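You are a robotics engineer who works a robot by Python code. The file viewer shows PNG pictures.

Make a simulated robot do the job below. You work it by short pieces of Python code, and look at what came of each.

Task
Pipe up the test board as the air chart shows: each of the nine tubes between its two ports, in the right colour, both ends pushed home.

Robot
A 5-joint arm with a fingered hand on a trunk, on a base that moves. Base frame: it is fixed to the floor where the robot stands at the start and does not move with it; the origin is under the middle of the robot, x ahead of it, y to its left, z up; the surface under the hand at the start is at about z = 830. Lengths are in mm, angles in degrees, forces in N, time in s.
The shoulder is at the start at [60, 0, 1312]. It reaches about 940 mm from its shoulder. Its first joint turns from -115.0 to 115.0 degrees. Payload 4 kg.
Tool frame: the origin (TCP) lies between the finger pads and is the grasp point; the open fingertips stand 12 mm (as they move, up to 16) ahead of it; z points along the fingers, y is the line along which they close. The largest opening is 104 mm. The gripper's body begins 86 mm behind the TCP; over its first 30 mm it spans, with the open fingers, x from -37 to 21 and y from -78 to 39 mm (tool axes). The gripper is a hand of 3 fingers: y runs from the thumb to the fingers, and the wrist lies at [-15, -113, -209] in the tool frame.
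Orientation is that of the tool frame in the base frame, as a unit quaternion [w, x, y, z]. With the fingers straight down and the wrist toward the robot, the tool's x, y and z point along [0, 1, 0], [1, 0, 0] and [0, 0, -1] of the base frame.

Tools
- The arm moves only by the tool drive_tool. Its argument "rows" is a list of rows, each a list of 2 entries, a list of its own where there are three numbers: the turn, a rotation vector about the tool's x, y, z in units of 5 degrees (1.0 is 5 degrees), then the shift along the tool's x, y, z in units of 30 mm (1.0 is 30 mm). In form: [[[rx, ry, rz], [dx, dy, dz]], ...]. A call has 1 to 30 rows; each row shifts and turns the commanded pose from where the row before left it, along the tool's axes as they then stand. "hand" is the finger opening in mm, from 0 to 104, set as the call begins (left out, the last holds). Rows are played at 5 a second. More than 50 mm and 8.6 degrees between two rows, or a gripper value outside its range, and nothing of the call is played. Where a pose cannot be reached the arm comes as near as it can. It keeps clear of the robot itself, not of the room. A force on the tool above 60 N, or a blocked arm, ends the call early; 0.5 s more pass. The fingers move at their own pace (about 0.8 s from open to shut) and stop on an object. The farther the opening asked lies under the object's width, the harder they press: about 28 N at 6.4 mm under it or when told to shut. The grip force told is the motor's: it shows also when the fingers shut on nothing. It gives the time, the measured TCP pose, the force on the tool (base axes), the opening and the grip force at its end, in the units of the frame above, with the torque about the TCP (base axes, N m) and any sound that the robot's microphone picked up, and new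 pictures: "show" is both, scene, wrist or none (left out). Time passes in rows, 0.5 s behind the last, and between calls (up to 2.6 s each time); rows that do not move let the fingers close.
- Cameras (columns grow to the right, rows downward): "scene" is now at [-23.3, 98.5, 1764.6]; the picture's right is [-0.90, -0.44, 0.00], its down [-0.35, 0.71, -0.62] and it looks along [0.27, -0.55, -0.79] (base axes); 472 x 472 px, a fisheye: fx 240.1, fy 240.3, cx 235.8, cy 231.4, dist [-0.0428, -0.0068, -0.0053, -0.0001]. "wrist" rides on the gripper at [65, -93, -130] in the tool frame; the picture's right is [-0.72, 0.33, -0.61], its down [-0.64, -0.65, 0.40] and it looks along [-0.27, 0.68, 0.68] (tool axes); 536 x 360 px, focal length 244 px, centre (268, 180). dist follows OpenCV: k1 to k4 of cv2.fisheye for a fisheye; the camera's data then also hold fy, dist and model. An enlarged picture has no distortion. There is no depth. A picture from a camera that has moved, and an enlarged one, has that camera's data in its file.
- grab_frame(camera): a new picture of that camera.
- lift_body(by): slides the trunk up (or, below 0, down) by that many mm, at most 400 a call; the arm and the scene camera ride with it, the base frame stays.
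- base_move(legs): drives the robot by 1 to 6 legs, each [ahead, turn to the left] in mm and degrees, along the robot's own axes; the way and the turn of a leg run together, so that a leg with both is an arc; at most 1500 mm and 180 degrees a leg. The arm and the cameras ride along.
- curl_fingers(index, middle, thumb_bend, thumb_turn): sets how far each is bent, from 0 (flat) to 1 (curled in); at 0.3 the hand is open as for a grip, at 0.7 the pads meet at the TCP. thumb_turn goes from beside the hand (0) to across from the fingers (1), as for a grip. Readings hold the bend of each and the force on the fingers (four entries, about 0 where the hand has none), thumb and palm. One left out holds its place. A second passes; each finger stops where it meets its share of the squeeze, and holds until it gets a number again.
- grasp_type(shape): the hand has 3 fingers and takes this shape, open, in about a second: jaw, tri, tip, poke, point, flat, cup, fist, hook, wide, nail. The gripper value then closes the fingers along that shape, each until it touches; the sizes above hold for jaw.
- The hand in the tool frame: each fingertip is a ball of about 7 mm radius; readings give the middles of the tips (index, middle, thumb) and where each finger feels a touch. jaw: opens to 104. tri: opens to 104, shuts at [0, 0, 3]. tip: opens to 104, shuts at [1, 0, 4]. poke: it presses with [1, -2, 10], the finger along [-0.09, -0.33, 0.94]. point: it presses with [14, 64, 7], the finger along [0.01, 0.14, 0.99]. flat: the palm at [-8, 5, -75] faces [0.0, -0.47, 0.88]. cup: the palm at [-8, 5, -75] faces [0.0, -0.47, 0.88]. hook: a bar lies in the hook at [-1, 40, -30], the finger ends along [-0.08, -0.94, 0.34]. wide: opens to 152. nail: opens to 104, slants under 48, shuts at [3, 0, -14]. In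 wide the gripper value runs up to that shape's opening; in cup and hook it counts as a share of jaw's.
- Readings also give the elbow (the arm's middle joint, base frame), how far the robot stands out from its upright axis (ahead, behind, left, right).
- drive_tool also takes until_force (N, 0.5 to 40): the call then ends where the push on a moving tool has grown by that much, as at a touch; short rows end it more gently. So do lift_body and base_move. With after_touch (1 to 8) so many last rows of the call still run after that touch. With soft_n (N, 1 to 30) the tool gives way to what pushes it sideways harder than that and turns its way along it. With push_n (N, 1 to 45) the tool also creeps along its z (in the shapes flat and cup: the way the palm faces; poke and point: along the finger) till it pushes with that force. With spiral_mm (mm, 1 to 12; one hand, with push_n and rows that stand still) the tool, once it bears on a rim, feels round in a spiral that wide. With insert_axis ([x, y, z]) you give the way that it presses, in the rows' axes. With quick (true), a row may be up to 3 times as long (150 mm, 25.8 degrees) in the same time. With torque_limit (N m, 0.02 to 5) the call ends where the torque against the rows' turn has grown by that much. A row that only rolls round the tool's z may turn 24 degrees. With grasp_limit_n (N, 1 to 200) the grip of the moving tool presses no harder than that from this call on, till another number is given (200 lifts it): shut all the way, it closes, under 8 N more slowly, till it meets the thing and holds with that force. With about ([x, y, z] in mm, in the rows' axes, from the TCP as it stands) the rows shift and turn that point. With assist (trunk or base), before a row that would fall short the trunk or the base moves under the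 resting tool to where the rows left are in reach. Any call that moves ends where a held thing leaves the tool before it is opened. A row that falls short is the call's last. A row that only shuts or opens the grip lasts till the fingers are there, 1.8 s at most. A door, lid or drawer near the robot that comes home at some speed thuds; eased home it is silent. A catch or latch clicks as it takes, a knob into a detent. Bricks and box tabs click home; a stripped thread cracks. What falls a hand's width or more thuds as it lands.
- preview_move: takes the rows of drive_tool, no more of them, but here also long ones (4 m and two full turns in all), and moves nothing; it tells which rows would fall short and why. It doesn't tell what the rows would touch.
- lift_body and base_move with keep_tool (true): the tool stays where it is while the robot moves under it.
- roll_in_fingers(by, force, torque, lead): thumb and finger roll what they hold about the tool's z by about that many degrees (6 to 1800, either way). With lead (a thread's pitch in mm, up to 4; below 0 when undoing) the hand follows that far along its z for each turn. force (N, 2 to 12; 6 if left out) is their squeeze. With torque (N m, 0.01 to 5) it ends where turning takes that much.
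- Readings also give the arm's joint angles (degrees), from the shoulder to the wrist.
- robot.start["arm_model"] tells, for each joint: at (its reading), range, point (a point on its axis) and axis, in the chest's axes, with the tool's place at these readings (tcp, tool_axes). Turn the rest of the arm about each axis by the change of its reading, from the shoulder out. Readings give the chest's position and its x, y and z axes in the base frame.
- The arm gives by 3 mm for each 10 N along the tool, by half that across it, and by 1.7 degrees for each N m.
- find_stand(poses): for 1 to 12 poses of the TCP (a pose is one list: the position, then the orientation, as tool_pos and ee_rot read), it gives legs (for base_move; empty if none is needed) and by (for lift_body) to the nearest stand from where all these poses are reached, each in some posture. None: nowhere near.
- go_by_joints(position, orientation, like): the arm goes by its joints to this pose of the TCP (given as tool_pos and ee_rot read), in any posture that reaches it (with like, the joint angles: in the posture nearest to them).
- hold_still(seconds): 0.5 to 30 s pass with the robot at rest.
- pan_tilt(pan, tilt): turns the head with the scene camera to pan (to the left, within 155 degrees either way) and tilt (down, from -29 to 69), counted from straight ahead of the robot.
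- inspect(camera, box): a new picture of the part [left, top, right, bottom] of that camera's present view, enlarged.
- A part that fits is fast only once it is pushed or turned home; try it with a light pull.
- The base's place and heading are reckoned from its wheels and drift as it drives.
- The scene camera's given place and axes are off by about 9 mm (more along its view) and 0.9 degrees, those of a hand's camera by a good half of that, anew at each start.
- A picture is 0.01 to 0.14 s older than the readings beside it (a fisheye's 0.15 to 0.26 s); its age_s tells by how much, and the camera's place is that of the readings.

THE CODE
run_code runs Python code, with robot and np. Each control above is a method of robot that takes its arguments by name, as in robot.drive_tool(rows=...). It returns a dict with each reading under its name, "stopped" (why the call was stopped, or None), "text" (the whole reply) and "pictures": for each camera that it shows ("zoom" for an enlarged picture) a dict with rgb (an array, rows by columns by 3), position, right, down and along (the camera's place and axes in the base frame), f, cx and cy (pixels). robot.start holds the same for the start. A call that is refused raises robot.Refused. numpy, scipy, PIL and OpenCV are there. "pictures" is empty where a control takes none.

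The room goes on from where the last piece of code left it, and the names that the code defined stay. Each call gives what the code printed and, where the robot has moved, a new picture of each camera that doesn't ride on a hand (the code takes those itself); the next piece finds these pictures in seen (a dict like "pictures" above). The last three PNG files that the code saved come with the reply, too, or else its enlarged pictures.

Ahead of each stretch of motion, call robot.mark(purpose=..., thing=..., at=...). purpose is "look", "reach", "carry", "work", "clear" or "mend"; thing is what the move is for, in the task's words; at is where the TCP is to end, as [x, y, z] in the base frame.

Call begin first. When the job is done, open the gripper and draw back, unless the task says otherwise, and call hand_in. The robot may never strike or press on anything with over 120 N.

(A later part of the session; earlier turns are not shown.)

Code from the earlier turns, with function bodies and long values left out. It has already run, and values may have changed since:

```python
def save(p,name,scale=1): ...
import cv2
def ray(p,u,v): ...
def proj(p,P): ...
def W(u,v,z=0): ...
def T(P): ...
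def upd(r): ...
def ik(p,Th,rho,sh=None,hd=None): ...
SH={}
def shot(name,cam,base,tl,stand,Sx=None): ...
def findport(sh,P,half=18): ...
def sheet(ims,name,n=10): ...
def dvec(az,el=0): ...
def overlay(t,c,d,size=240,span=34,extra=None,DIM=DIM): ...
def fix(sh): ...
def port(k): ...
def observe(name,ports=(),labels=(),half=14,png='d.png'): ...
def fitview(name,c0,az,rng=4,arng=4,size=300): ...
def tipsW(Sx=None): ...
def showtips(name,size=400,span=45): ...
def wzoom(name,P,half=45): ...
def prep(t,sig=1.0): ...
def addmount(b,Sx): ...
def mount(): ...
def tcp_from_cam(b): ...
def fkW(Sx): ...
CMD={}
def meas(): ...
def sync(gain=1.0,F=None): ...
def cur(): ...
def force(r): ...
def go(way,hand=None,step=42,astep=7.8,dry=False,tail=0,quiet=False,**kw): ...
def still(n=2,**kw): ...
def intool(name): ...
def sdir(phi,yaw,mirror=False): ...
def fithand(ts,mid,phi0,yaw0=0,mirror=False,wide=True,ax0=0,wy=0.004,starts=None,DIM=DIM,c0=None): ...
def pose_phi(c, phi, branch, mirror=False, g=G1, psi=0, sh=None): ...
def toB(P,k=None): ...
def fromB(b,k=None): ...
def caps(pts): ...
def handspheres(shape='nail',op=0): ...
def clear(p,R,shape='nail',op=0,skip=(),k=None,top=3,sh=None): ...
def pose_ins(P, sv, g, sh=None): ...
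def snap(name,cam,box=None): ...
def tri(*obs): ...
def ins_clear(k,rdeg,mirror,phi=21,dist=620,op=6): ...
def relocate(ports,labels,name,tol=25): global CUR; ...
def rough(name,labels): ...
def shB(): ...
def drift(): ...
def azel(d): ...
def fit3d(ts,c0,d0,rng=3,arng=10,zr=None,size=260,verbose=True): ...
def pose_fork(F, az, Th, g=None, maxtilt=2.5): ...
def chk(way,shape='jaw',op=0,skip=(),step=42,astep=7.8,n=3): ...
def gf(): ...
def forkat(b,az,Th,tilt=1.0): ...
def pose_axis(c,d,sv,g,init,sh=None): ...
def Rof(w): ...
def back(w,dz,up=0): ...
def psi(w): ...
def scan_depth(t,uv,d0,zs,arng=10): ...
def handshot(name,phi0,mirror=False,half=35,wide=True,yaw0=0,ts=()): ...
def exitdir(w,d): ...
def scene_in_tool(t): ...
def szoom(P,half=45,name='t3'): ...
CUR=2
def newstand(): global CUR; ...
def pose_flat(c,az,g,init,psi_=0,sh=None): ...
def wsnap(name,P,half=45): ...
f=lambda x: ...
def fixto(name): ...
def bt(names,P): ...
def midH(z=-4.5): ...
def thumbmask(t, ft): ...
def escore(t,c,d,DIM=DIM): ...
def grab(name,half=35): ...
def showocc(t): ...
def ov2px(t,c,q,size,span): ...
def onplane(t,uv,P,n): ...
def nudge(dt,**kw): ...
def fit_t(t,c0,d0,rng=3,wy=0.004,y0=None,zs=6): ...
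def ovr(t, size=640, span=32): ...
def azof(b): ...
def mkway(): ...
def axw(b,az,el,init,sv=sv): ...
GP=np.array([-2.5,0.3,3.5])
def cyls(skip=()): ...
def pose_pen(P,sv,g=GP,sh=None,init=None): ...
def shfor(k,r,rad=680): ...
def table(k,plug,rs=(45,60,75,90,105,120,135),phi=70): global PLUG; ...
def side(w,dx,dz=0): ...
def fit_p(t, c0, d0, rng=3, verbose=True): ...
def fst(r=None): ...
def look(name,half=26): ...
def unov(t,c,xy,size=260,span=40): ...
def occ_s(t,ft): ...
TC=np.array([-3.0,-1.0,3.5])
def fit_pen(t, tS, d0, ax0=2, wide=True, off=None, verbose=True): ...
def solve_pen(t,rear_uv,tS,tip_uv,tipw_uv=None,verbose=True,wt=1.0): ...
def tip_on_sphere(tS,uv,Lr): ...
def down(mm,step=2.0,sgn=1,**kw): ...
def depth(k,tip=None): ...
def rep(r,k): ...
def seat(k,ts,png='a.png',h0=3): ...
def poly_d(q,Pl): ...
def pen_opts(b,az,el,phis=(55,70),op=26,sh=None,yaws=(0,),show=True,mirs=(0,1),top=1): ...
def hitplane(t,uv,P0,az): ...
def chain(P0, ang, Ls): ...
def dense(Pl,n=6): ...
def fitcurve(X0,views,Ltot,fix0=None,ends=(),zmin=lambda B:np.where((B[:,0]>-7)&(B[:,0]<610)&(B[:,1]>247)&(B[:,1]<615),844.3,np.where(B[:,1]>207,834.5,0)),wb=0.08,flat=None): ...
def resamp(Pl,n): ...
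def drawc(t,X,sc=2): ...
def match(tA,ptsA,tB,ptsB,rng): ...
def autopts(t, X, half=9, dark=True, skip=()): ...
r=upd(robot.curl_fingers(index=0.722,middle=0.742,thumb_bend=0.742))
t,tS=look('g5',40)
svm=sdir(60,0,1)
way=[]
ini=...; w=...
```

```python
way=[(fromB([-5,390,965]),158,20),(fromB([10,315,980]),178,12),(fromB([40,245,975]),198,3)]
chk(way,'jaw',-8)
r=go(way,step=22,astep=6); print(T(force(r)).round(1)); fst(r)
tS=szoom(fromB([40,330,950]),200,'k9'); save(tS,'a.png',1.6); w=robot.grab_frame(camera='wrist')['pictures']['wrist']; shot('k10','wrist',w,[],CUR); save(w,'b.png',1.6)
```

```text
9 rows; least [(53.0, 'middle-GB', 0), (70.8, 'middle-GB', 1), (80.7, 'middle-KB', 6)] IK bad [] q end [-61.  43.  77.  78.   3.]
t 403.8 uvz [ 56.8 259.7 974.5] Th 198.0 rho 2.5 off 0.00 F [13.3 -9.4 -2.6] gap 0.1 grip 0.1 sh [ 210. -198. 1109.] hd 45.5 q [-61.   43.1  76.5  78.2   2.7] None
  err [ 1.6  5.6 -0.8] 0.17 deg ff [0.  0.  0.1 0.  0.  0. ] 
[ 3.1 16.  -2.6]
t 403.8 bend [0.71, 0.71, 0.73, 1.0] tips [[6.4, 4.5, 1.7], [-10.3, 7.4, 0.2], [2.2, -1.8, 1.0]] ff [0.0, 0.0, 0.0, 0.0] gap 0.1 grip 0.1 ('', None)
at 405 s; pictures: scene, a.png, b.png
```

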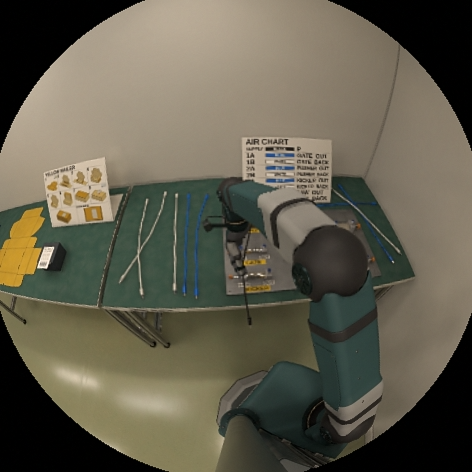

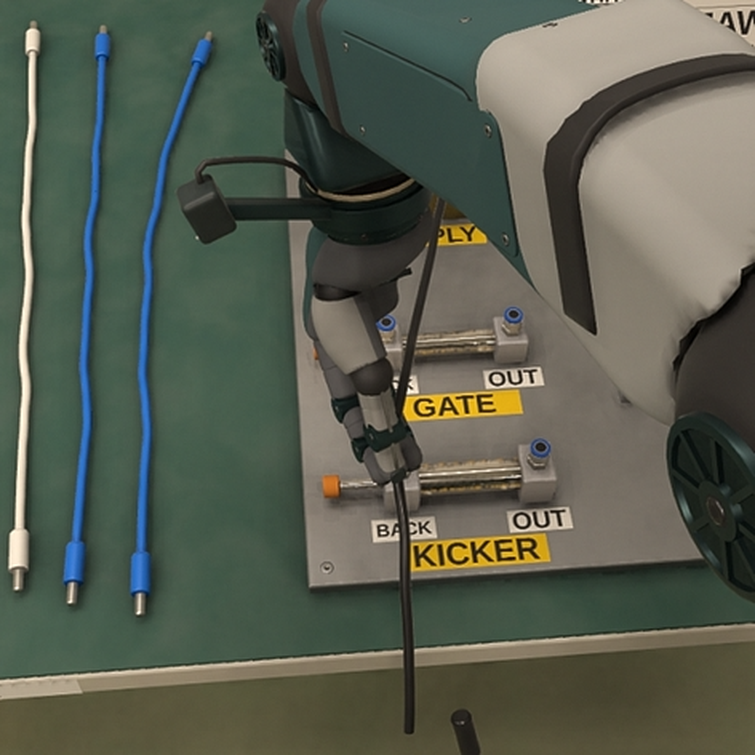

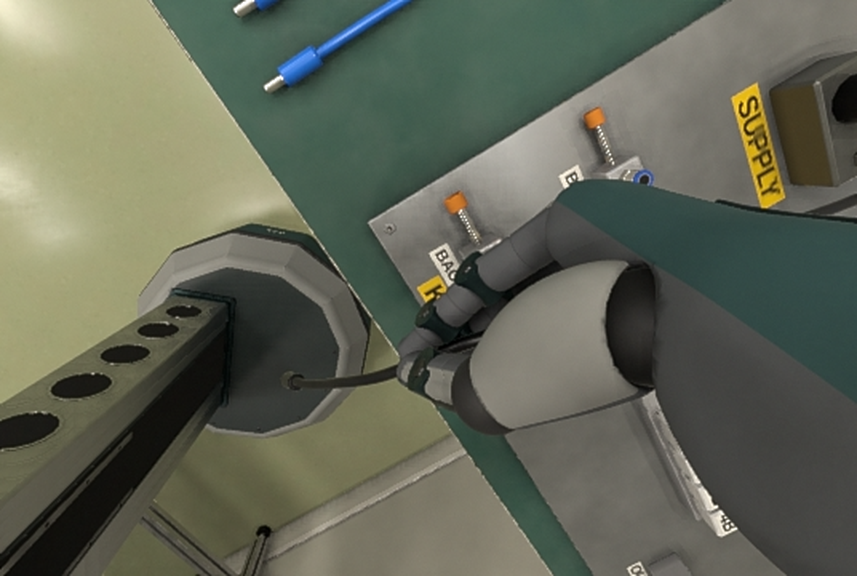

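```python
robot.mark(purpose='mend',thing='black tube',at=[float(x) for x in CMD['p']+W(4,22,0)])
p,th,rh=cur(); r=go([(p+W(4,22,-2),th,rh)],step=15); print(T(force(r)).round(1)); fst(r)
tS=szoom(fromB([40,300,950]),200,'k9'); save(tS,'a.png',1.6); w=robot.grab_frame(camera='wrist')['pictures']['wrist']; shot('k10','wrist',w,[],CUR); save(w,'b.png',1.6)
t,tS2=look('g5',40)
sheet([overlay(x,GP+[0,0,8],None,600,sp) for x,sp in ((t,35),(tS2,40))],'c.png',2)
```

```text
t 406.4 uvz [ 60.9 276.  974.5] Th 198.1 rho 2.7 off -0.11 F [ 1.3 -1.3 -1. ] gap 0.1 grip 0.0 sh [ 210. -199. 1110.] hd 45.5 q [-60.   46.4  71.1  80.7   2.9] None
  err [1.4 0.1 1.1] 0.19 deg ff [0.1 0.1 0.1 0.  0.  0. ] 
[ 0.6  1.7 -1. ]
t 406.4 bend [0.71, 0.72, 0.72, 1.0] tips [[6.1, 3.8, 1.7], [-11.4, 4.9, 0.7], [2.2, -1.8, 1.0]] ff [0.1, 0.1, 0.0, 0.0] gap 0.1 grip 0.0 ('', None)
at 410 s; pictures: scene, a.png, b.png, c.png
```

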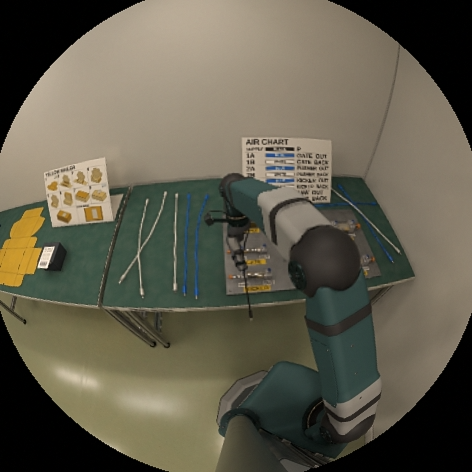

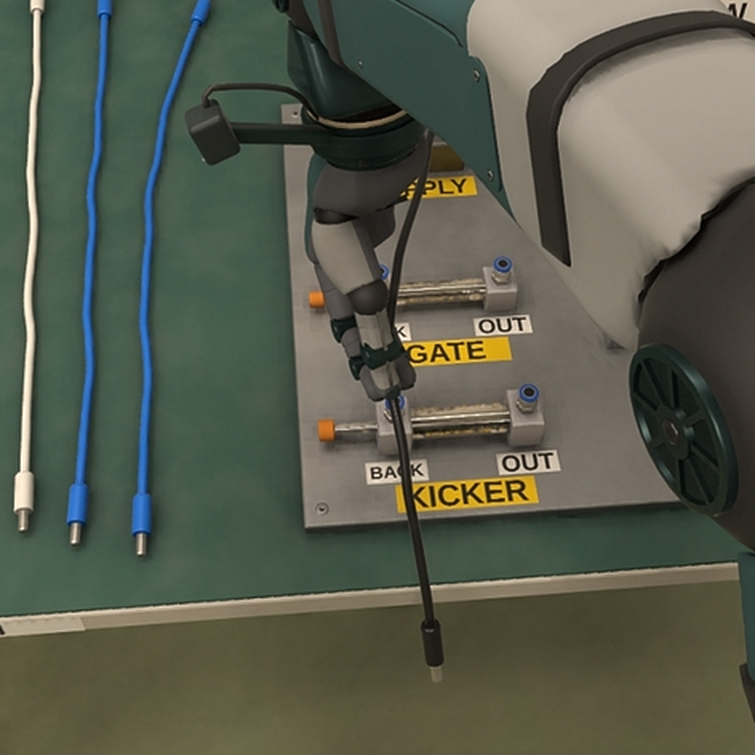

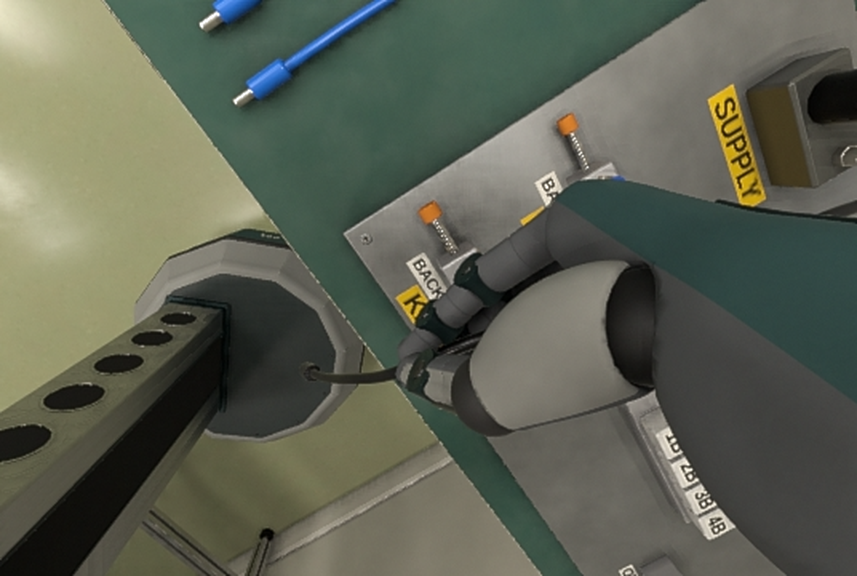

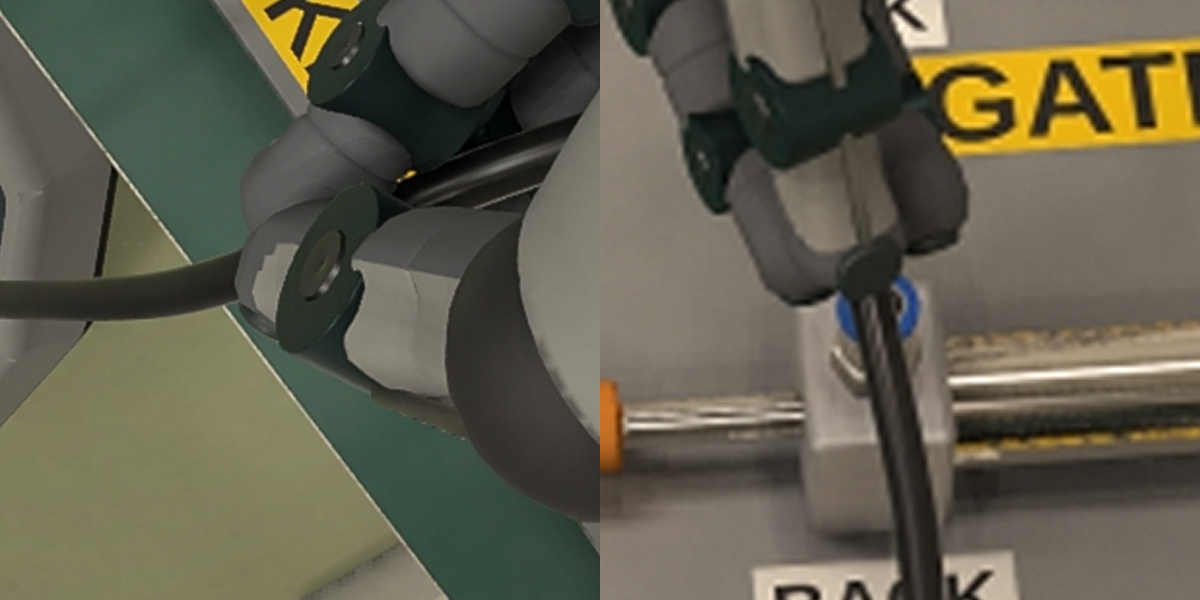

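```python
r=upd(robot.curl_fingers(index=0.66,thumb_bend=0.69)); fst(r); print(T(force(r)).round(1))
robot.mark(purpose='reach',thing='black tube free end',at=[float(x) for x in fromB([60,150,960])])
r=go([(fromB([50,215,970]),207,0)],step=12,astep=4,until_force=4); print(T(force(r)).round(1)); fst(r)
tS=szoom(fromB([40,270,950]),200,'k9'); w=robot.grab_frame(camera='wrist')['pictures']['wrist']; shot('k10','wrist',w,[],CUR)
sheet([cv2.resize(np.asarray(tS['rgb']),(600,600)),cv2.resize(np.asarray(w['rgb'])[:,60:420],(600,600))],'a.png',2)
```

```text
t 413.8 bend [0.71, 0.72, 0.69, 1.0] tips [[5.9, 6.3, 2.7], [-11.4, 4.9, 0.7], [1.7, -9.0, 3.6]] ff [0.1, 0.1, 0.1, 0.0] gap 0.8 grip 0.1 ('', None)
[ 0.4  1.6 -0.3]
t 415.5 uvz [ 60.6 266.5 972.8] Th 200.2 rho 2.4 off 0.08 F [ 4.4 -2.4 -0.2] gap 1.8 grip 0.0 sh [ 210. -199. 1110.] hd 45.5 q [-60.3  46.7  71.5  82.    2.4] stopped in row 3: the force on the tool changed by as much as was asked; the commanded pose now lies on the row's line, as far along as the tool got
  err [-3.8 43.6  2.3] 7.65 deg ff [0.  0.  0.1 0.1 0.  0. ] 
[ 0.4  5.  -0.2]
t 415.5 bend [0.71, 0.71, 0.69, 1.0] tips [[6.6, 6.9, 2.2], [-10.5, 5.8, -0.6], [1.7, -9.0, 3.6]] ff [0.0, 0.0, 0.0, 0.0] gap 1.8 grip 0.0 ('', "stopped in row 3: the force on the tool changed by as much as was asked; the commanded pose now lies on the row's line, as far along as the tool got")
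at 415 s; pictures: scene, a.png
```

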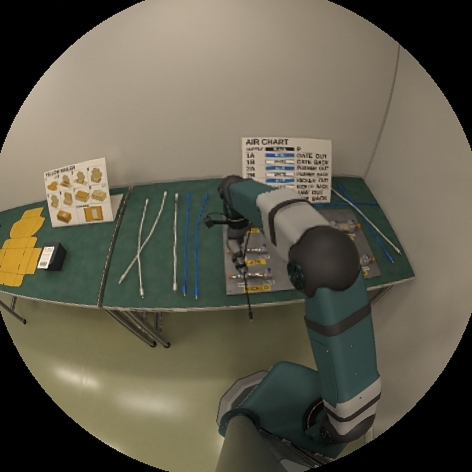

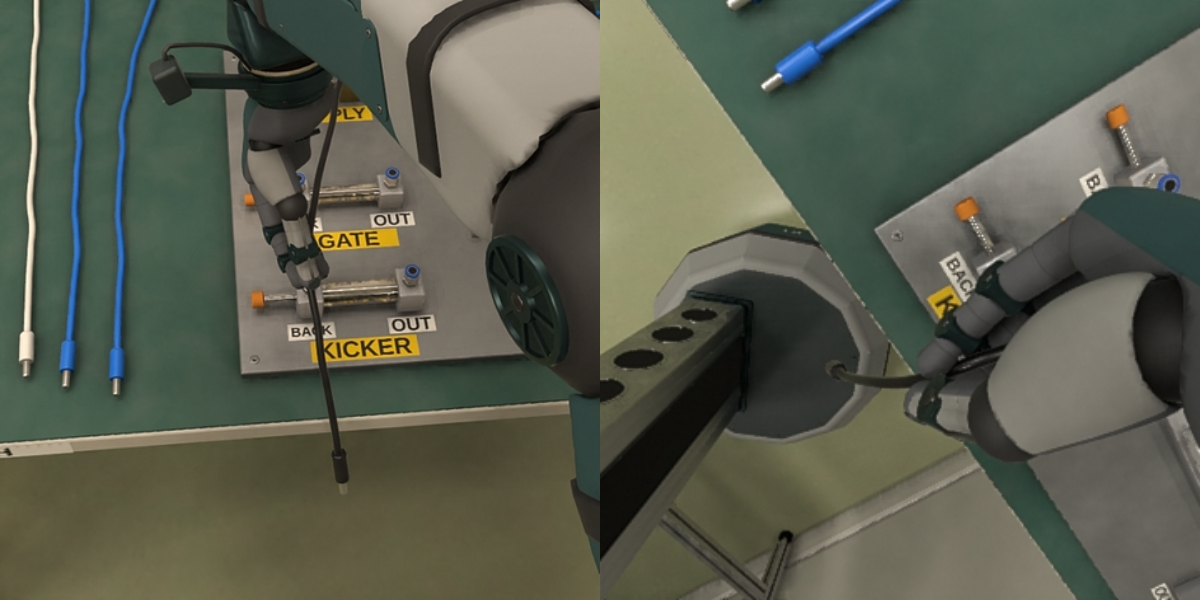

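```python
for b,az in (([40,162,812],258),([95,162,812],267),([185,165,815],280)):
    for el in (-18,-30):
        print(b,az,el); pen_opts(b,az,el,phis=(50,62),op=16,top=1)
```

```text
[40, 162, 812] 258 -18
phi 50 yaw 0 N Th,rho [203.  91.] y [  0. -33.] z [-135.  -47.] [-62.  46. 104.  54.  91.] [('index-table', -4.4)]
phi 50 yaw 0 M Th,rho [205. -11.] y [132. -61.] z [-60. -28.] [-67.  55.  89.  61. -11.] [('middle-table', -26.8)]
phi 62 yaw 0 N Th,rho [212.  83.] y [  1. -34.] z [-123.  -39.] [-62.  52.  94.  67.  83.] [('index-table', -14.9)]
phi 62 yaw 0 M Th,rho [214.   5.] y [ 98. -71.] z [-72. -19.] [-65.  61.  80.  73.   5.] [('middle-table', -34.6)]
[40, 162, 812] 258 -30
phi 50 yaw 0 N Th,rho [189.  87.] y [ 14. -37.] z [-148.  -52.] [-62.  39. 116.  34.  87.] [('index-table', -0.6)]
phi 50 yaw 0 M Th,rho [190. -16.] y [131. -46.] z [-54. -44.] [-67.  45. 104.  41. -16.] [('middle-table', -16.7)]
phi 62 yaw 0 N Th,rho [198.  78.] y [ 15. -39.] z [-131.  -46.] [-62.  44. 107.  47.  78.] [('index-table', -10.1)]
phi 62 yaw 0 M Th,rho [199.   1.] y [110. -56.] z [-69. -34.] [-66.  50.  96.  52.   1.] [('middle-table', -26.5)]
[95, 162, 812] 267 -18
phi 50 yaw 0 N Th,rho [200.  70.] y [ 14. -41.] z [-130.  -43.] [-54.  44. 108.  49.  70.] [('index-table', -13.1)]
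phi 50 yaw 0 M Th,rho [201. -30.] y [150. -54.] z [-52. -34.] [-61.  50.  98.  53. -30.] [('middle-table', -19.3)]
phi 62 yaw 0 N Th,rho [208.  59.] y [ 17. -47.] z [-119.  -34.] [-54.  50.  99.  59.  59.] [('index-table', -23.0)]
phi 62 yaw 0 M Th,rho [209. -16.] y [136. -64.] z [-64. -25.] [-60.  55.  90.  63. -16.] [('middle-table', -28.1)]
[95, 162, 812] 267 -30
phi 50 yaw 0 N Th,rho [188.  68.] y [ 26. -40.] z [-140.  -49.] [-54.  38. 118.  32.  68.] [('index-table', -9.2)]
phi 50 yaw 0 M Th,rho [188. -32.] y [143. -44.] z [-45. -46.] [-62.  42. 110.  36. -32.] [('middle-table', -11.6)]
phi 62 yaw 0 N Th,rho [195.  57.] y [ 31. -44.] z [-124.  -43.] [-54.  42. 110.  43.  57.] [('index-table', -18.5)]
phi 62 yaw 0 M Th,rho [196. -18.] y [130. -52.] z [-60. -38.] [-60.  47. 103.  46. -18.] [('middle-table', -21.8)]
[185, 165, 815] 280 -18
phi 50 yaw 0 N Th,rho [200.  38.] y [ 34. -51.] z [-121.  -36.] [-41.  45. 106.  49.  38.] [('index-table', -23.7)]
phi 50 yaw 0 M Th,rho [200. -59.] y [171. -45.] z [-41. -40.] [-51.  46. 105.  49. -59.] [('middle-table', -8.8)]
phi 62 yaw 0 N Th,rho [208.  25.] y [ 45. -60.] z [-109.  -27.] [-42.  51.  98.  59.  25.] [('index-table', -29.9)]
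phi 62 yaw 0 M Th,rho [207. -48.] y [166. -51.] z [-53. -32.] [-50.  51.  97.  59. -48.] [('middle-table', -19.6)]
[185, 165, 815] 280 -30
phi 50 yaw 0 N Th,rho [188.  40.] y [ 42. -43.] z [-127.  -47.] [-41.  38. 117.  33.  40.] [('index-table', -17.4)]
phi 50 yaw 0 M Th,rho [188. -59.] y [160. -41.] z [-33. -49.] [-51.  39. 115.  33. -59.] [('middle-table', -2.5)]
phi 62 yaw 0 N Th,rho [195.  26.] y [ 54. -50.] z [-112.  -39.] [-42.  43. 109.  43.  26.] [('index-table', -24.9)]
phi 62 yaw 0 M Th,rho [195. -48.] y [153. -46.] z [-48. -42.] [-50.  44. 108.  43. -48.] [('middle-table', -14.0)]
at 415 s; pictures: none, as the robot has not moved
```

```python
Wp=fix(SH['k10'])['base']; k=472/600
sp=np.array([(310,290),(318,340),(328,400),(337,447),(340,466),(343,492)])*k
wq=np.array([(322,378),(300,382),(275,381),(250,377),(236,372)])*0.6+[60,0]
p,R=meas()
c1,e=tri((tS,sp[4]),(Wp,wq[4])); print(toB(c1).round(0),e,'tool',(R.T@(c1-p)).round(0),'dist',np.linalg.norm(c1-p))
for uv in wq[:4]:
    d=ray(Wp,*uv); Q=Wp['position']+np.arange(150,350,0.5)[:,None]*d; e=[poly_d(q,sp) for q in proj(tS,Q)]; i=np.argmin(e); print((R.T@(Q[i]-p)).round(0),toB(Q[i]).round(0),'%.1f'%e[i])
print('down in tool',(R.T@[0,0,-1]).round(2))
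```

```text
[ 63. 163. 845.] [0.2, 0.2] tool [  9.  55. 150.] dist 159.9555075704665
[ 1.  9. 19.] [ 47. 247. 954.] 0.0
[ 3. 11. 36.] [ 49. 234. 943.] 0.1
[ 6. 20. 65.] [ 52. 215. 921.] 0.0
[  8.  36. 109.] [ 57. 187. 883.] 0.0
down in tool [0.01 0.84 0.54]
at 415 s; pictures: none, as the robot has not moved
```

```python
sync(1,np.array(force(r)))
robot.mark(purpose='carry',thing='black tube',at=[float(x) for x in port('P')+[0,0,180]])
way=[(fromB([62,305,1030]),187,2),(fromB([130,375,1092]),165,1),(fromB([215,448,1092]),150,0)]
chk(way,'jaw',-8); r=go(way,step=30,astep=6)
r=upd(robot.hold_still(seconds=1))
P=port('P'); tW=wsnap('p1',P+[0,0,40],60); tS=szoom(P+[0,0,40],60,'p2')
sheet([overlay(x,P+[0,0,35],None,600,60,extra=[(P,0.5)]) for x in (tW,tS)],'a.png',2)
tB=szoom(fromB([180,480,960]),200,'p3'); save(tB,'b.png',1.5)
```

```text
9 rows; least [(88.8, 'middle-KB', 0), (115.5, 'index-KB', 1), (142.4, 'index-KB', 2)] IK bad [] q end [-41.  32.  74.  44.   0.]
t 418.3 uvz [ 232.3  454.2 1088.9] Th 150.5 rho -0.4 off 0.06 F [ 0.5  1.6 -2.2] gap 1.5 grip 0.1 sh [ 210. -199. 1110.] hd 45.5 q [-41.   33.1  73.1  44.3  -0.5] None
  err [-2.5  2.2 -3.3] 0.82 deg ff [0. 0. 0. 0. 0. 0.]
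at 419 s; pictures: scene, a.png, b.png
```

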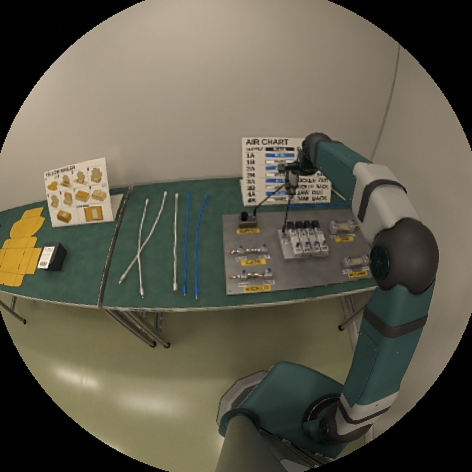

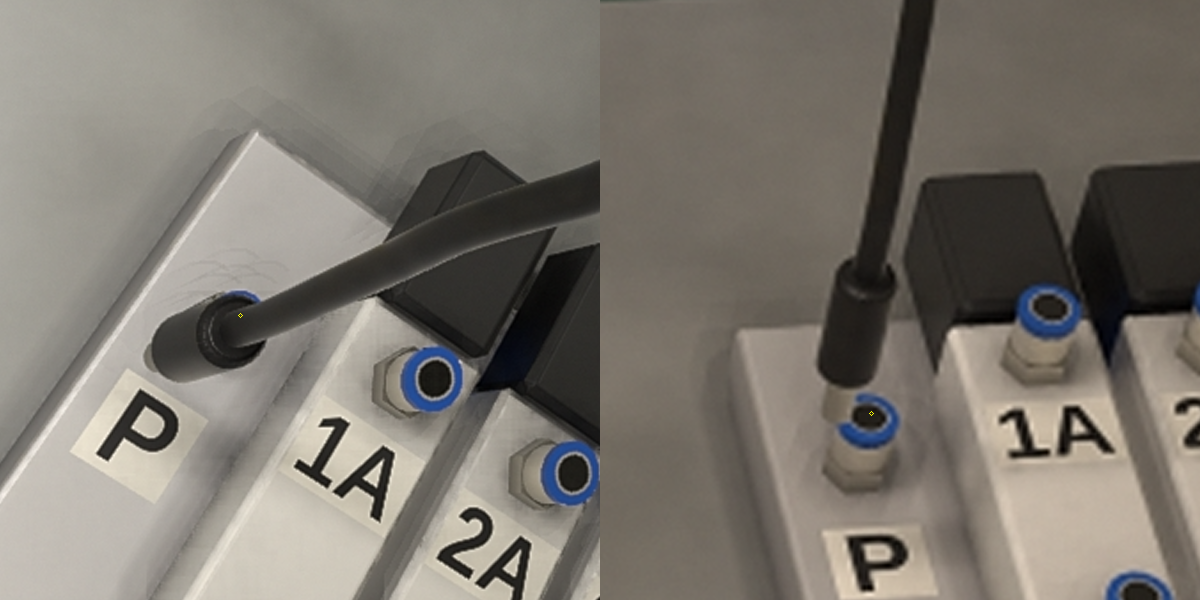

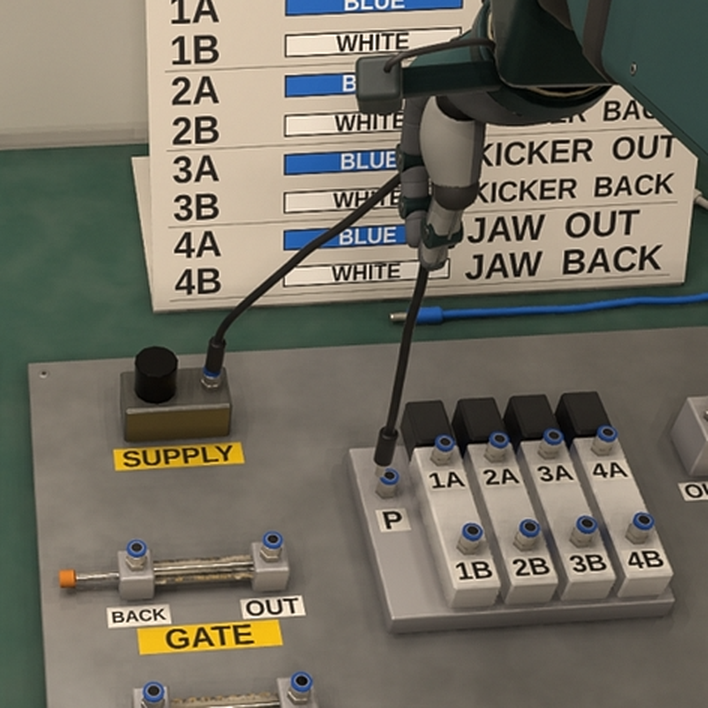

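```python
c0=P+[0,0,35]
c1,e1=tri((tW,unov(tW,c0,(208,337),600,60)),(tS,unov(tS,c0,(256,324),600,60))); print(toB(c1),e1)
def fish(c0,d0,k='P',rng=2,arng=8):
    c,d,ims=fit3d([tW,tS],c0,d0,rng=rng,arng=arng,size=400); tp=c+26*d; print('tip-port',T(tp-port(k)).round(1),'tilt uv',np.degrees(T(d)[:2]).round(1)); return c,d,ims
c,d,ims=fish(c1,np.array([0,0,-1.]),arng=14); sheet(ims,'a.png',2)
```

```text
[212.26869174 443.62920286 925.55669811] [0.5, 0.5]
B [211.9 442.7 927.3] az,el [-99.7 -87.5] scores [np.float64(0.68), np.float64(0.67)]
tip-port [-15.1 -18.5  24.6] tilt uv [-0.4 -2.4]
at 419 s; pictures: a.png
```

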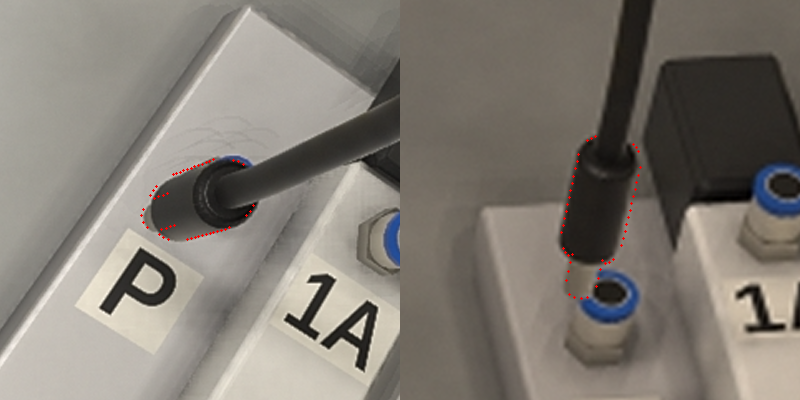

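```python
sync(1,np.array(force(r))); p,th,rh=cur()
r=go([(p+W(15.1,18.5,-20.5),th,rh)],step=12); r=upd(robot.hold_still(seconds=0.8))
def refd(name,keys,half=8):
    sh=fix(SH[name]); D=[]
    for k in keys:
        try: q=findport(sh,port(k),half)
        except Exception as e: q=None
        if q is not None and 3.5<q[1]<5 and np.linalg.norm(q[0]-port(k))<4: D.append(q[0]-port(k))
    t=sh['tiles'][-1]
    if D: t['position']=t['position']-np.median(D,0)
    print(name,[T(x)[:2].round(1).tolist() for x in D]); return t
wsnap('p1',P+W(15,0,15),55); szoom(P+W(15,0,15),55,'p2'); tW=refd('p1',['1A','2A']); tS=refd('p2',['1A','2A','1B'])
c,d,ims=fish(c+W(15.1,18.5,-20.5),d,rng=3,arng=5); sheet(ims+[overlay(x,P+[0,0,3],None,400,14,extra=[(P,0.4)]) for x in (tW,tS)],'a.png',2)
```

```text
t 420.4 uvz [ 248.   472.  1070.4] Th 150.8 rho -0.5 off -0.07 F [-0.7  0.  -0.8] gap 1.5 grip 0.0 sh [ 210. -199. 1110.] hd 45.5 q [-39.8  37.6  68.6  44.4  -0.6] None
  err [ 0.1 -0.2  1.2] 0.31 deg ff [0. 0. 0. 0. 0. 0.] 
p1 [[-0.7, 0.4], [-0.9, 0.4]]
p2 [[-0.9, -0.8], [-1.0, -0.6], [-0.7, -0.6]]
B [227.3 462.8 903.9] az,el [-116.7  -79.9] scores [np.float64(0.8), np.float64(0.6)]
tip-port [-1.  -1.7  1.6] tilt uv [-4.5 -9. ]
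at 421 s; pictures: scene, a.png
```

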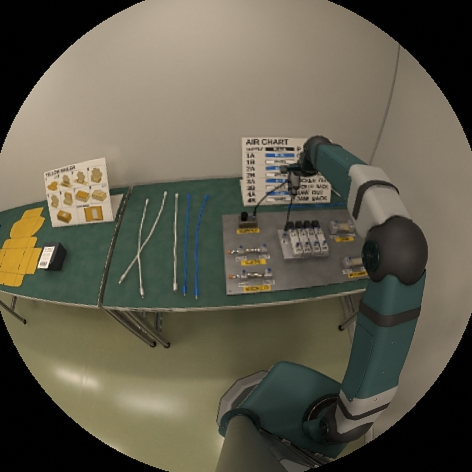

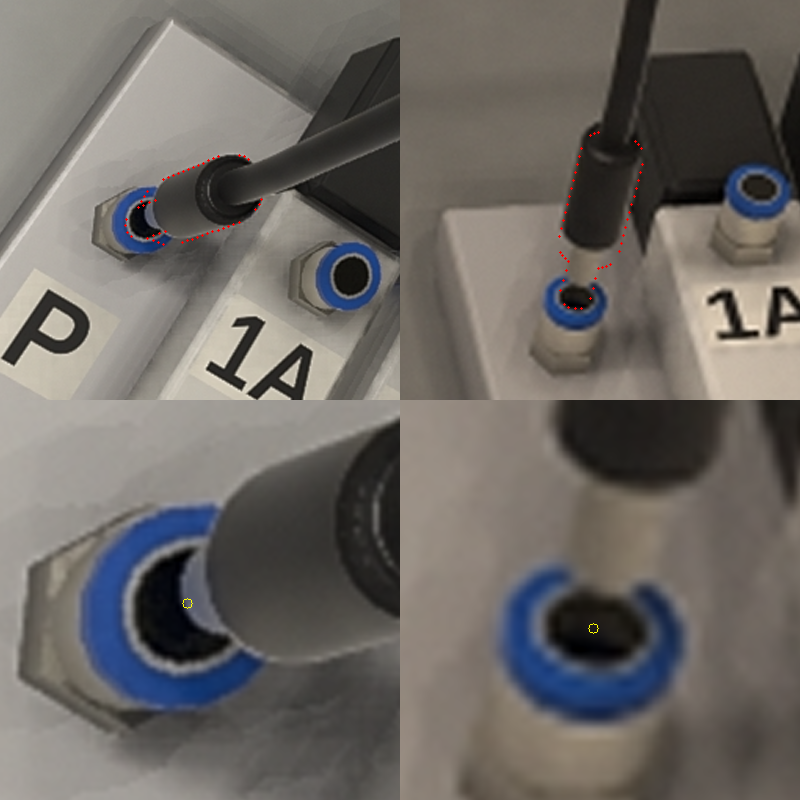

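```python
cc=P+[0,0,3]
tp,e=tri((tW,unov(tW,cc,(221,192),400,14)),(tS,unov(tS,cc,(213,166),400,14))); print(T(tp-P).round(1),e)
rr,e=tri((tW,unov(tW,c,(228,189),400,40)),(tS,unov(tS,c,(214,146),400,40))); print(T(rr-P).round(1),e,np.linalg.norm(rr-tp))
print(azel(ray(tW,*proj(tW,P))),azel(ray(tS,*proj(tS,P))))
```

```text
[0.4 0.4 6.1] [0.1, 0.1]
[ 1.1  3.1 42.4] [0.3, 0.3] 36.34584183950058
(np.float64(40.60927256918852), np.float64(-75.07434241817037)) (np.float64(65.74746178803707), np.float64(-49.437006619015506))
at 421 s; pictures: none, as the robot has not moved
```

```python
robot.mark(purpose='work',thing='black tube',at=[float(x) for x in CMD['p']-[0,0,14]])
p,th,rh=cur(); r=go([(p+W(-0.4,-0.4,-14),th,rh)],step=3)
wsnap('p1',P+W(15,0,15),55); szoom(P+W(15,0,15),55,'p2'); tW=refd('p1',['1A','2A']); tS=refd('p2',['1A','2A','1B'])
sheet([overlay(x,P+[0,0,15],None,600,28,extra=[(P+[0,0,h],0.3) for h in (0,13.3,38.7)]) for x in (tW,tS)],'a.png',2)
tB=szoom(fromB([180,480,960]),200,'p3'); save(tB,'b.png',1.5)
```

```text
t 422.9 uvz [ 248.8  472.9 1056.7] Th 150.7 rho -0.7 off 0.00 F [ 0.7 -0.4  0.9] gap 1.5 grip 0.0 sh [ 210. -200. 1110.] hd 45.5 q [-39.9  38.   70.3  42.3  -0.6] None
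  err [0.2 0.3 0.6] 0.17 deg ff [0.  0.  0.1 0.1 0.1 0. ] 
p1 [[-0.5, 0.6], [-0.5, 0.7]]
p2 [[-0.9, -0.7], [-1.0, -0.6], [-0.8, -0.6]]
at 423 s; pictures: scene, a.png, b.png
```

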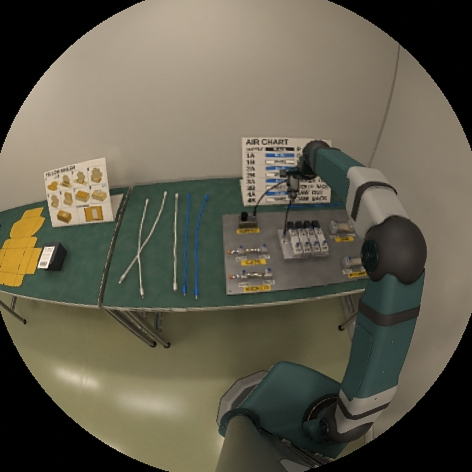

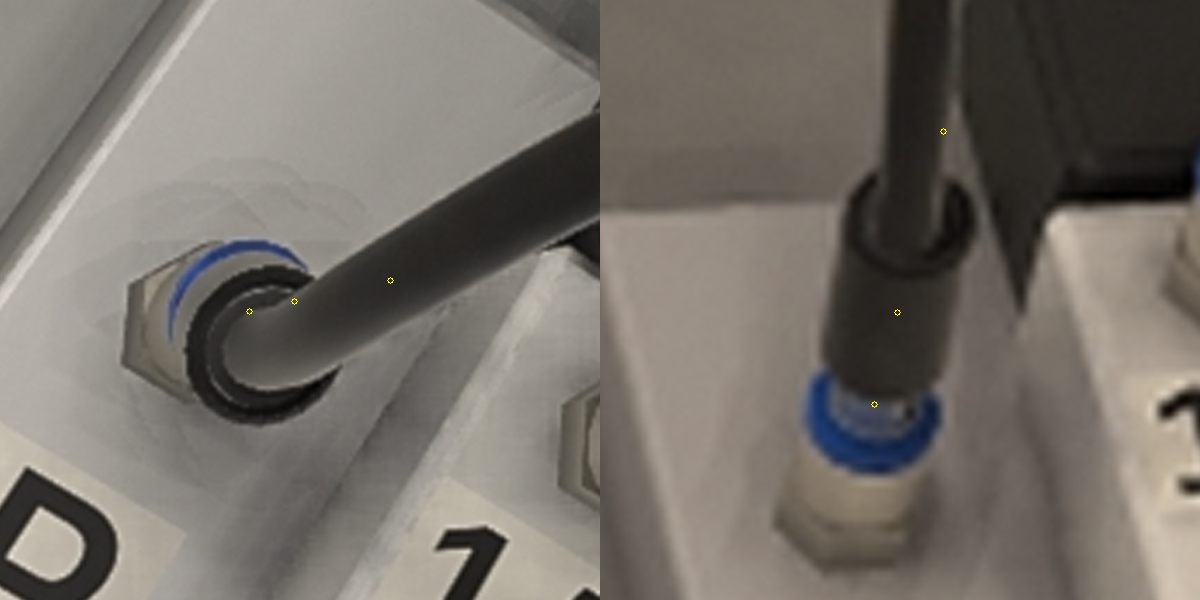

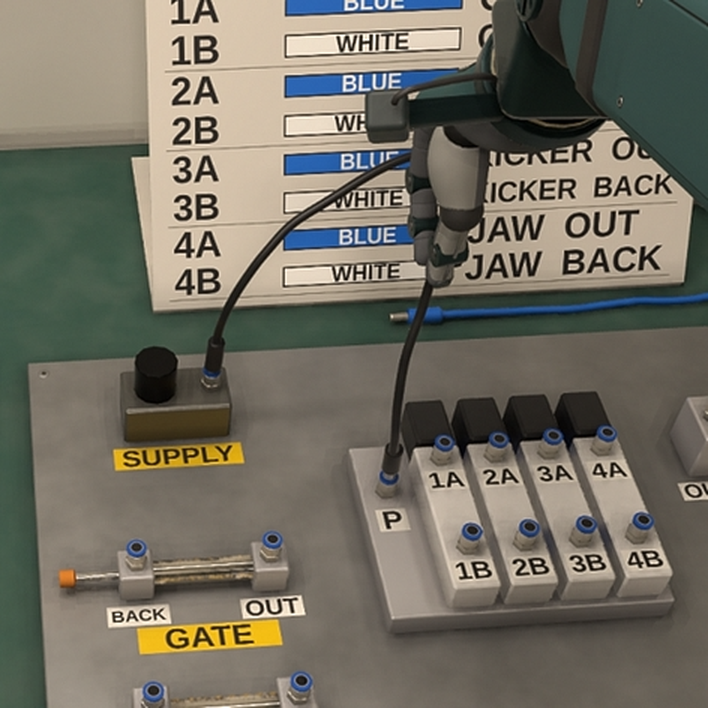

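```python
cc=P+[0,0,15]
rr,e=tri((tW,unov(tW,cc,(264,346),600,28)),(tS,unov(tS,cc,(308,222),600,28))); v=rr-P; print(T(v).round(1),e,'len',np.linalg.norm(v).round(1),'lean',np.round(azel(v)))
```

```text
[-5.1 -8.3 36.5] [0.3, 0.3] len 37.7 lean [-122.   75.]
at 423 s; pictures: none, as the robot has not moved
```

```python
p0,th,rh=cur()
r=go([(p0+W(4,7,4),th,rh),(p0+W(9,14,3),th,rh)],step=4)
def pv(png='a.png'):
    global tW,tS
    wsnap('p1',P+W(15,0,15),55); szoom(P+W(15,0,15),55,'p2'); tW=refd('p1',['1A','2A']); tS=refd('p2',['1A','2A','1B'])
    sheet([overlay(x,P+[0,0,15],None,600,28,extra=[(P+[0,0,h],0.3) for h in (0,13.3,38.7)]) for x in (tW,tS)],png,2)
pv()
```

```text
t 424.5 uvz [ 258.2  486.2 1059.7] Th 150.6 rho -0.8 off -0.03 F [-0.7 -0.3  0.4] gap 1.5 grip 0.0 sh [ 210. -200. 1110.] hd 45.5 q [-39.2  40.9  64.8  44.9  -0.8] None
  err [0.6 0.1 0.5] 0.22 deg ff [0.  0.1 0.  0.  0.  0. ] 
p1 [[-0.2, -0.6], [-0.3, -0.5]]
p2 [[-1.0, -0.8], [-1.1, -0.7], [-0.8, -0.6]]
at 424 s; pictures: scene, a.png
```

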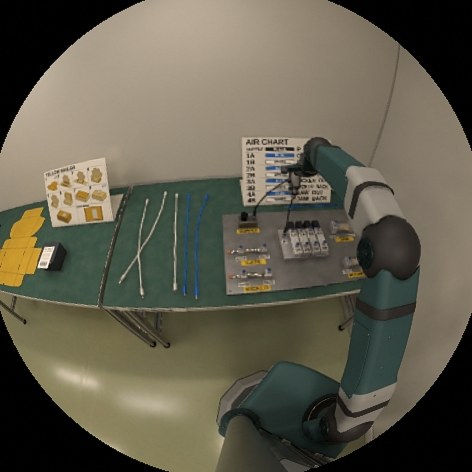

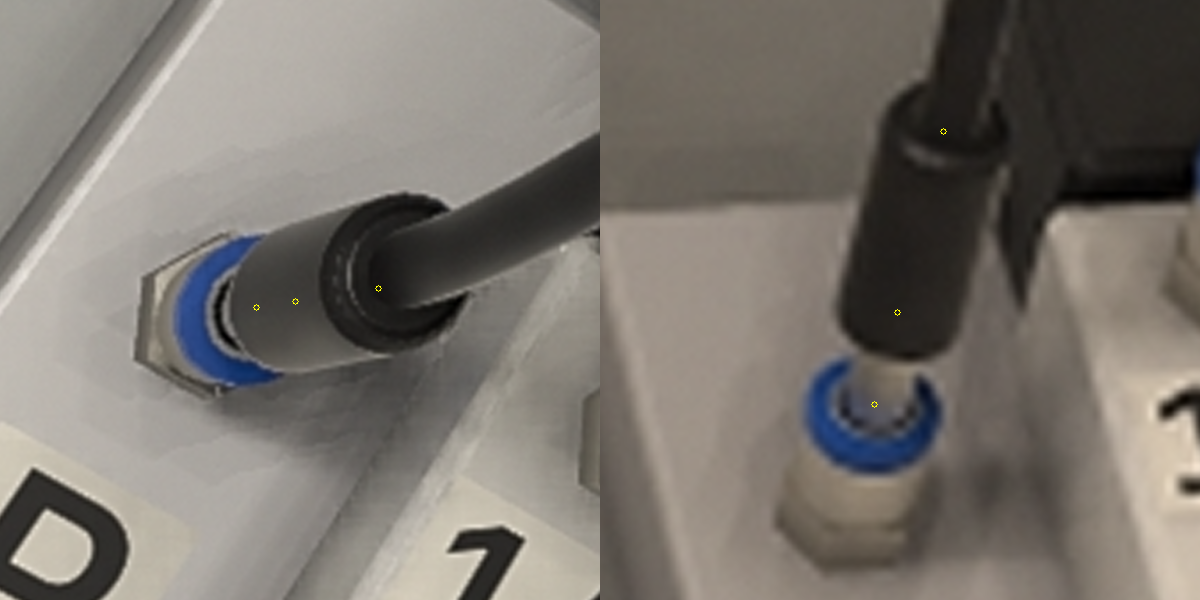

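```python
cc=P+[0,0,15]
rr,e=tri((tW,unov(tW,cc,(396,272),600,28)),(tS,unov(tS,cc,(346,128),600,28))); v=rr-P; print(T(v).round(1),e,'len',np.linalg.norm(v).round(1),'lean',np.round(azel(v)))
p0,th,rh=cur(); r=go([(p0+W(0,-1,-6),th,rh)],step=2); pv()
```

```text
[ 1.   1.8 36.8] [0.1, 0.1] len 36.9 lean [62. 87.]
t 425.5 uvz [ 257.   484.6 1054.5] Th 150.6 rho -0.8 off -0.08 F [0.1 1.  0.9] gap 1.4 grip 0.1 sh [ 210. -200. 1110.] hd 45.5 q [-39.2  41.   65.6  44.   -0.7] None
  err [-0.4 -0.2  0.7] 0.07 deg ff [0.  0.1 0.1 0.  0.  0.1] 
p1 [[-0.6, -0.2], [-0.8, -0.1]]
p2 [[-0.9, -0.8], [-1.1, -0.7], [-0.8, -0.6]]
at 426 s; pictures: scene, a.png
```

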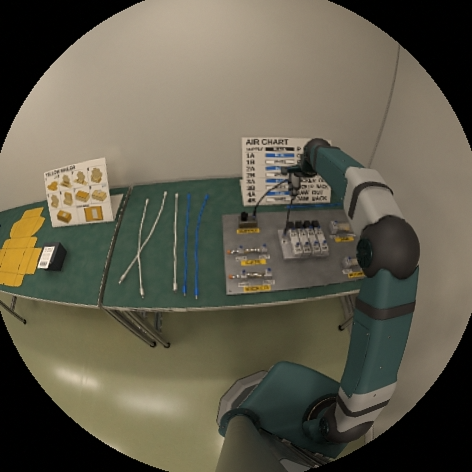

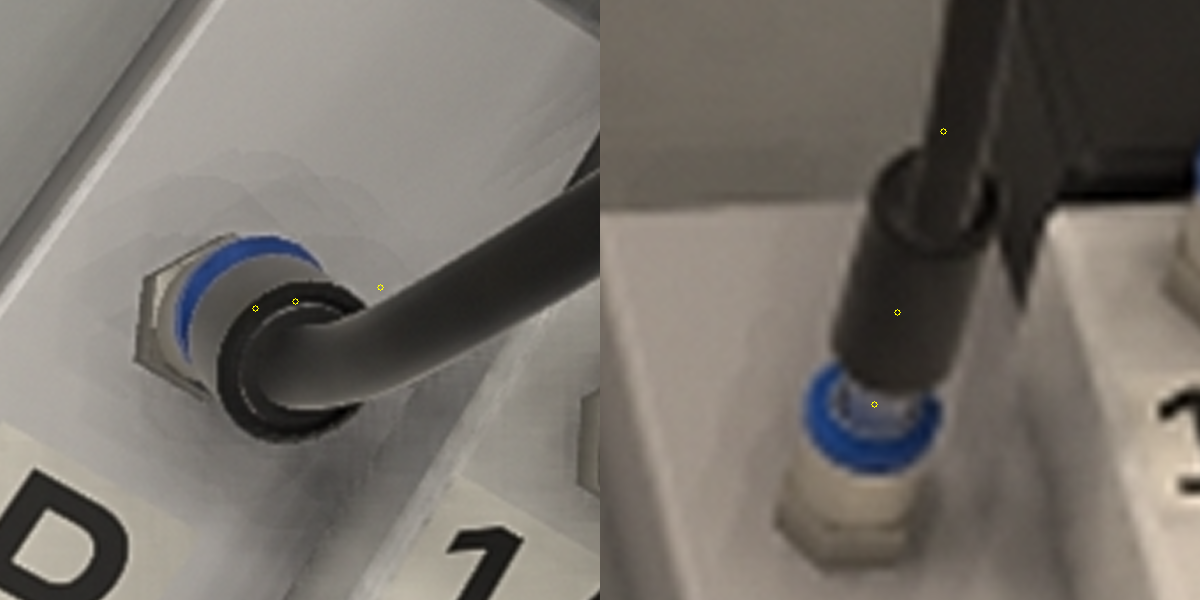

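```python
robot.mark(purpose='mend',thing='black tube free end',at=[float(x) for x in fromB([60,150,960])])
p0,th,rh=cur()
way=[(p0+W(-5,-5,22),th,rh),(fromB([150,400,1088]),162,1),(fromB([75,315,1035]),185,2),(fromB([48,268,978]),200,2)]
chk(way,'jaw',-8); r=go(way,step=30,astep=6); print(T(force(r)).round(1))
r=upd(robot.curl_fingers(middle=0.76)); fst(r); print(T(force(r)).round(1))
t,tS2=look('g5',40)
sheet([overlay(x,GP+[0,0,8],None,600,sp) for x,sp in ((t,35),(tS2,40))],'a.png',2)
```

```text
10 rows; least [(80.0, 'middle-KB', 9), (92.8, 'middle-KB', 8), (119.1, 'index-KB', 7)] IK bad [] q end [-60.  48.  69.  84.   2.]
t 428.5 uvz [ 62.  279.7 977.5] Th 199.6 rho 2.1 off -0.03 F [ 2.3 -1.3 -1.4] gap 1.7 grip 0.0 sh [ 210. -199. 1110.] hd 45.5 q [-59.8  47.7  68.5  83.3   2.2] None
  err [-1.9  2.7 -0.4] 0.45 deg ff [0.  0.  0.  0.  0.  0.1] 
[ 0.2  2.6 -1.4]
t 429.7 bend [0.68, 0.75, 0.69, 1.0] tips [[6.7, 11.2, 3.5], [-10.9, -3.4, -5.8], [1.7, -9.0, 3.6]] ff [0.0, 0.1, 0.1, 0.0] gap 5.6 grip 0.1 ('', None)
[ 0.6  1.3 -0.3]
at 430 s; pictures: scene, a.png
```

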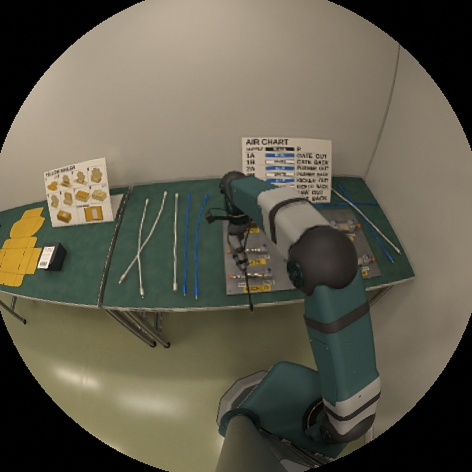

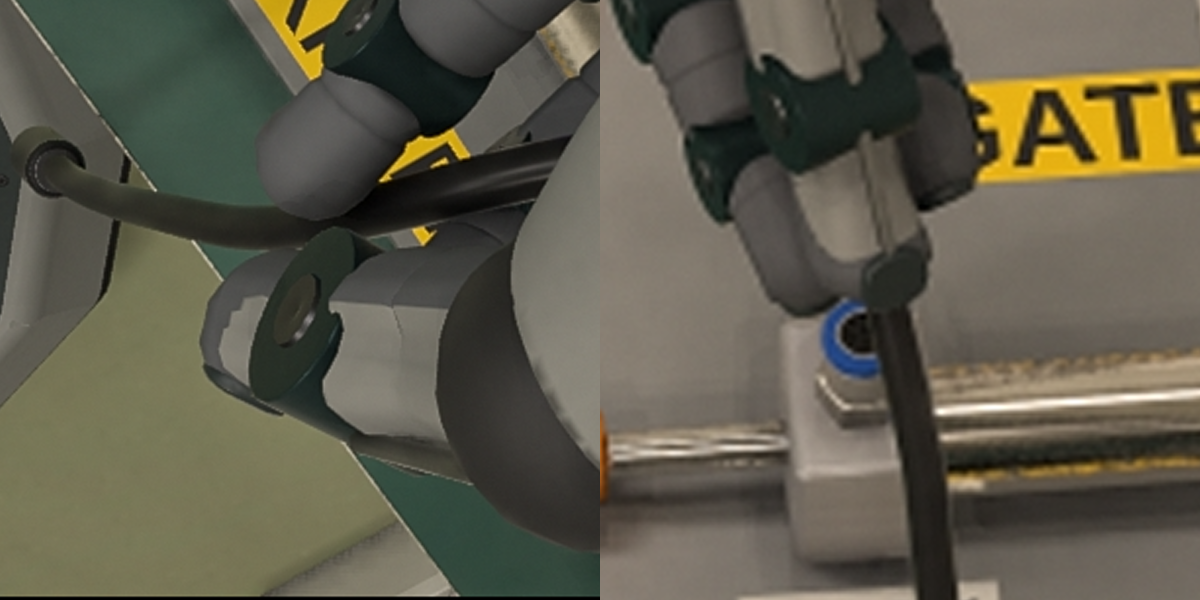

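```python
r=go([(fromB([55,215,970]),207,0)],step=10,astep=4,until_force=4); print(T(force(r)).round(1)); fst(r)
def vv(b,png='a.png',half=160):
    global tS,Wp
    tS=szoom(fromB(b),half,'k9'); w=robot.grab_frame(camera='wrist')['pictures']['wrist']; shot('k10','wrist',w,[],CUR); Wp=fix(SH['k10'])['base']
    sheet([cv2.resize(np.asarray(tS['rgb']),(600,600),interpolation=cv2.INTER_CUBIC),cv2.resize(np.asarray(w['rgb'])[:,60:420],(600,600),interpolation=cv2.INTER_CUBIC)],png,2)
vv([50,240,950])
```

```text
t 431.3 uvz [ 64.2 263.7 974.8] Th 201.9 rho 1.3 off 0.03 F [ 3.  -2.5 -1.3] gap 6.4 grip 0.0 sh [ 210. -199. 1110.] hd 45.5 q [-60.1  46.9  71.1  83.8   1.3] stopped in row 4: the force on the tool changed by as much as was asked; the commanded pose now lies on the row's line, as far along as the tool got
  err [-5.2 40.2  5.1] 5.56 deg ff [0.  0.  0.1 0.  0.  0. ] 
[ 1.   3.8 -1.3]
t 431.3 bend [0.67, 0.75, 0.69, 1.0] tips [[6.7, 11.2, 3.5], [-10.6, -2.2, -6.3], [1.7, -9.0, 3.6]] ff [0.0, 0.0, 0.0, 0.0] gap 6.4 grip 0.0 ('', "stopped in row 4: the force on the tool changed by as much as was asked; the commanded pose now lies on the row's line, as far along as the tool got")
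at 431 s; pictures: scene, a.png
```

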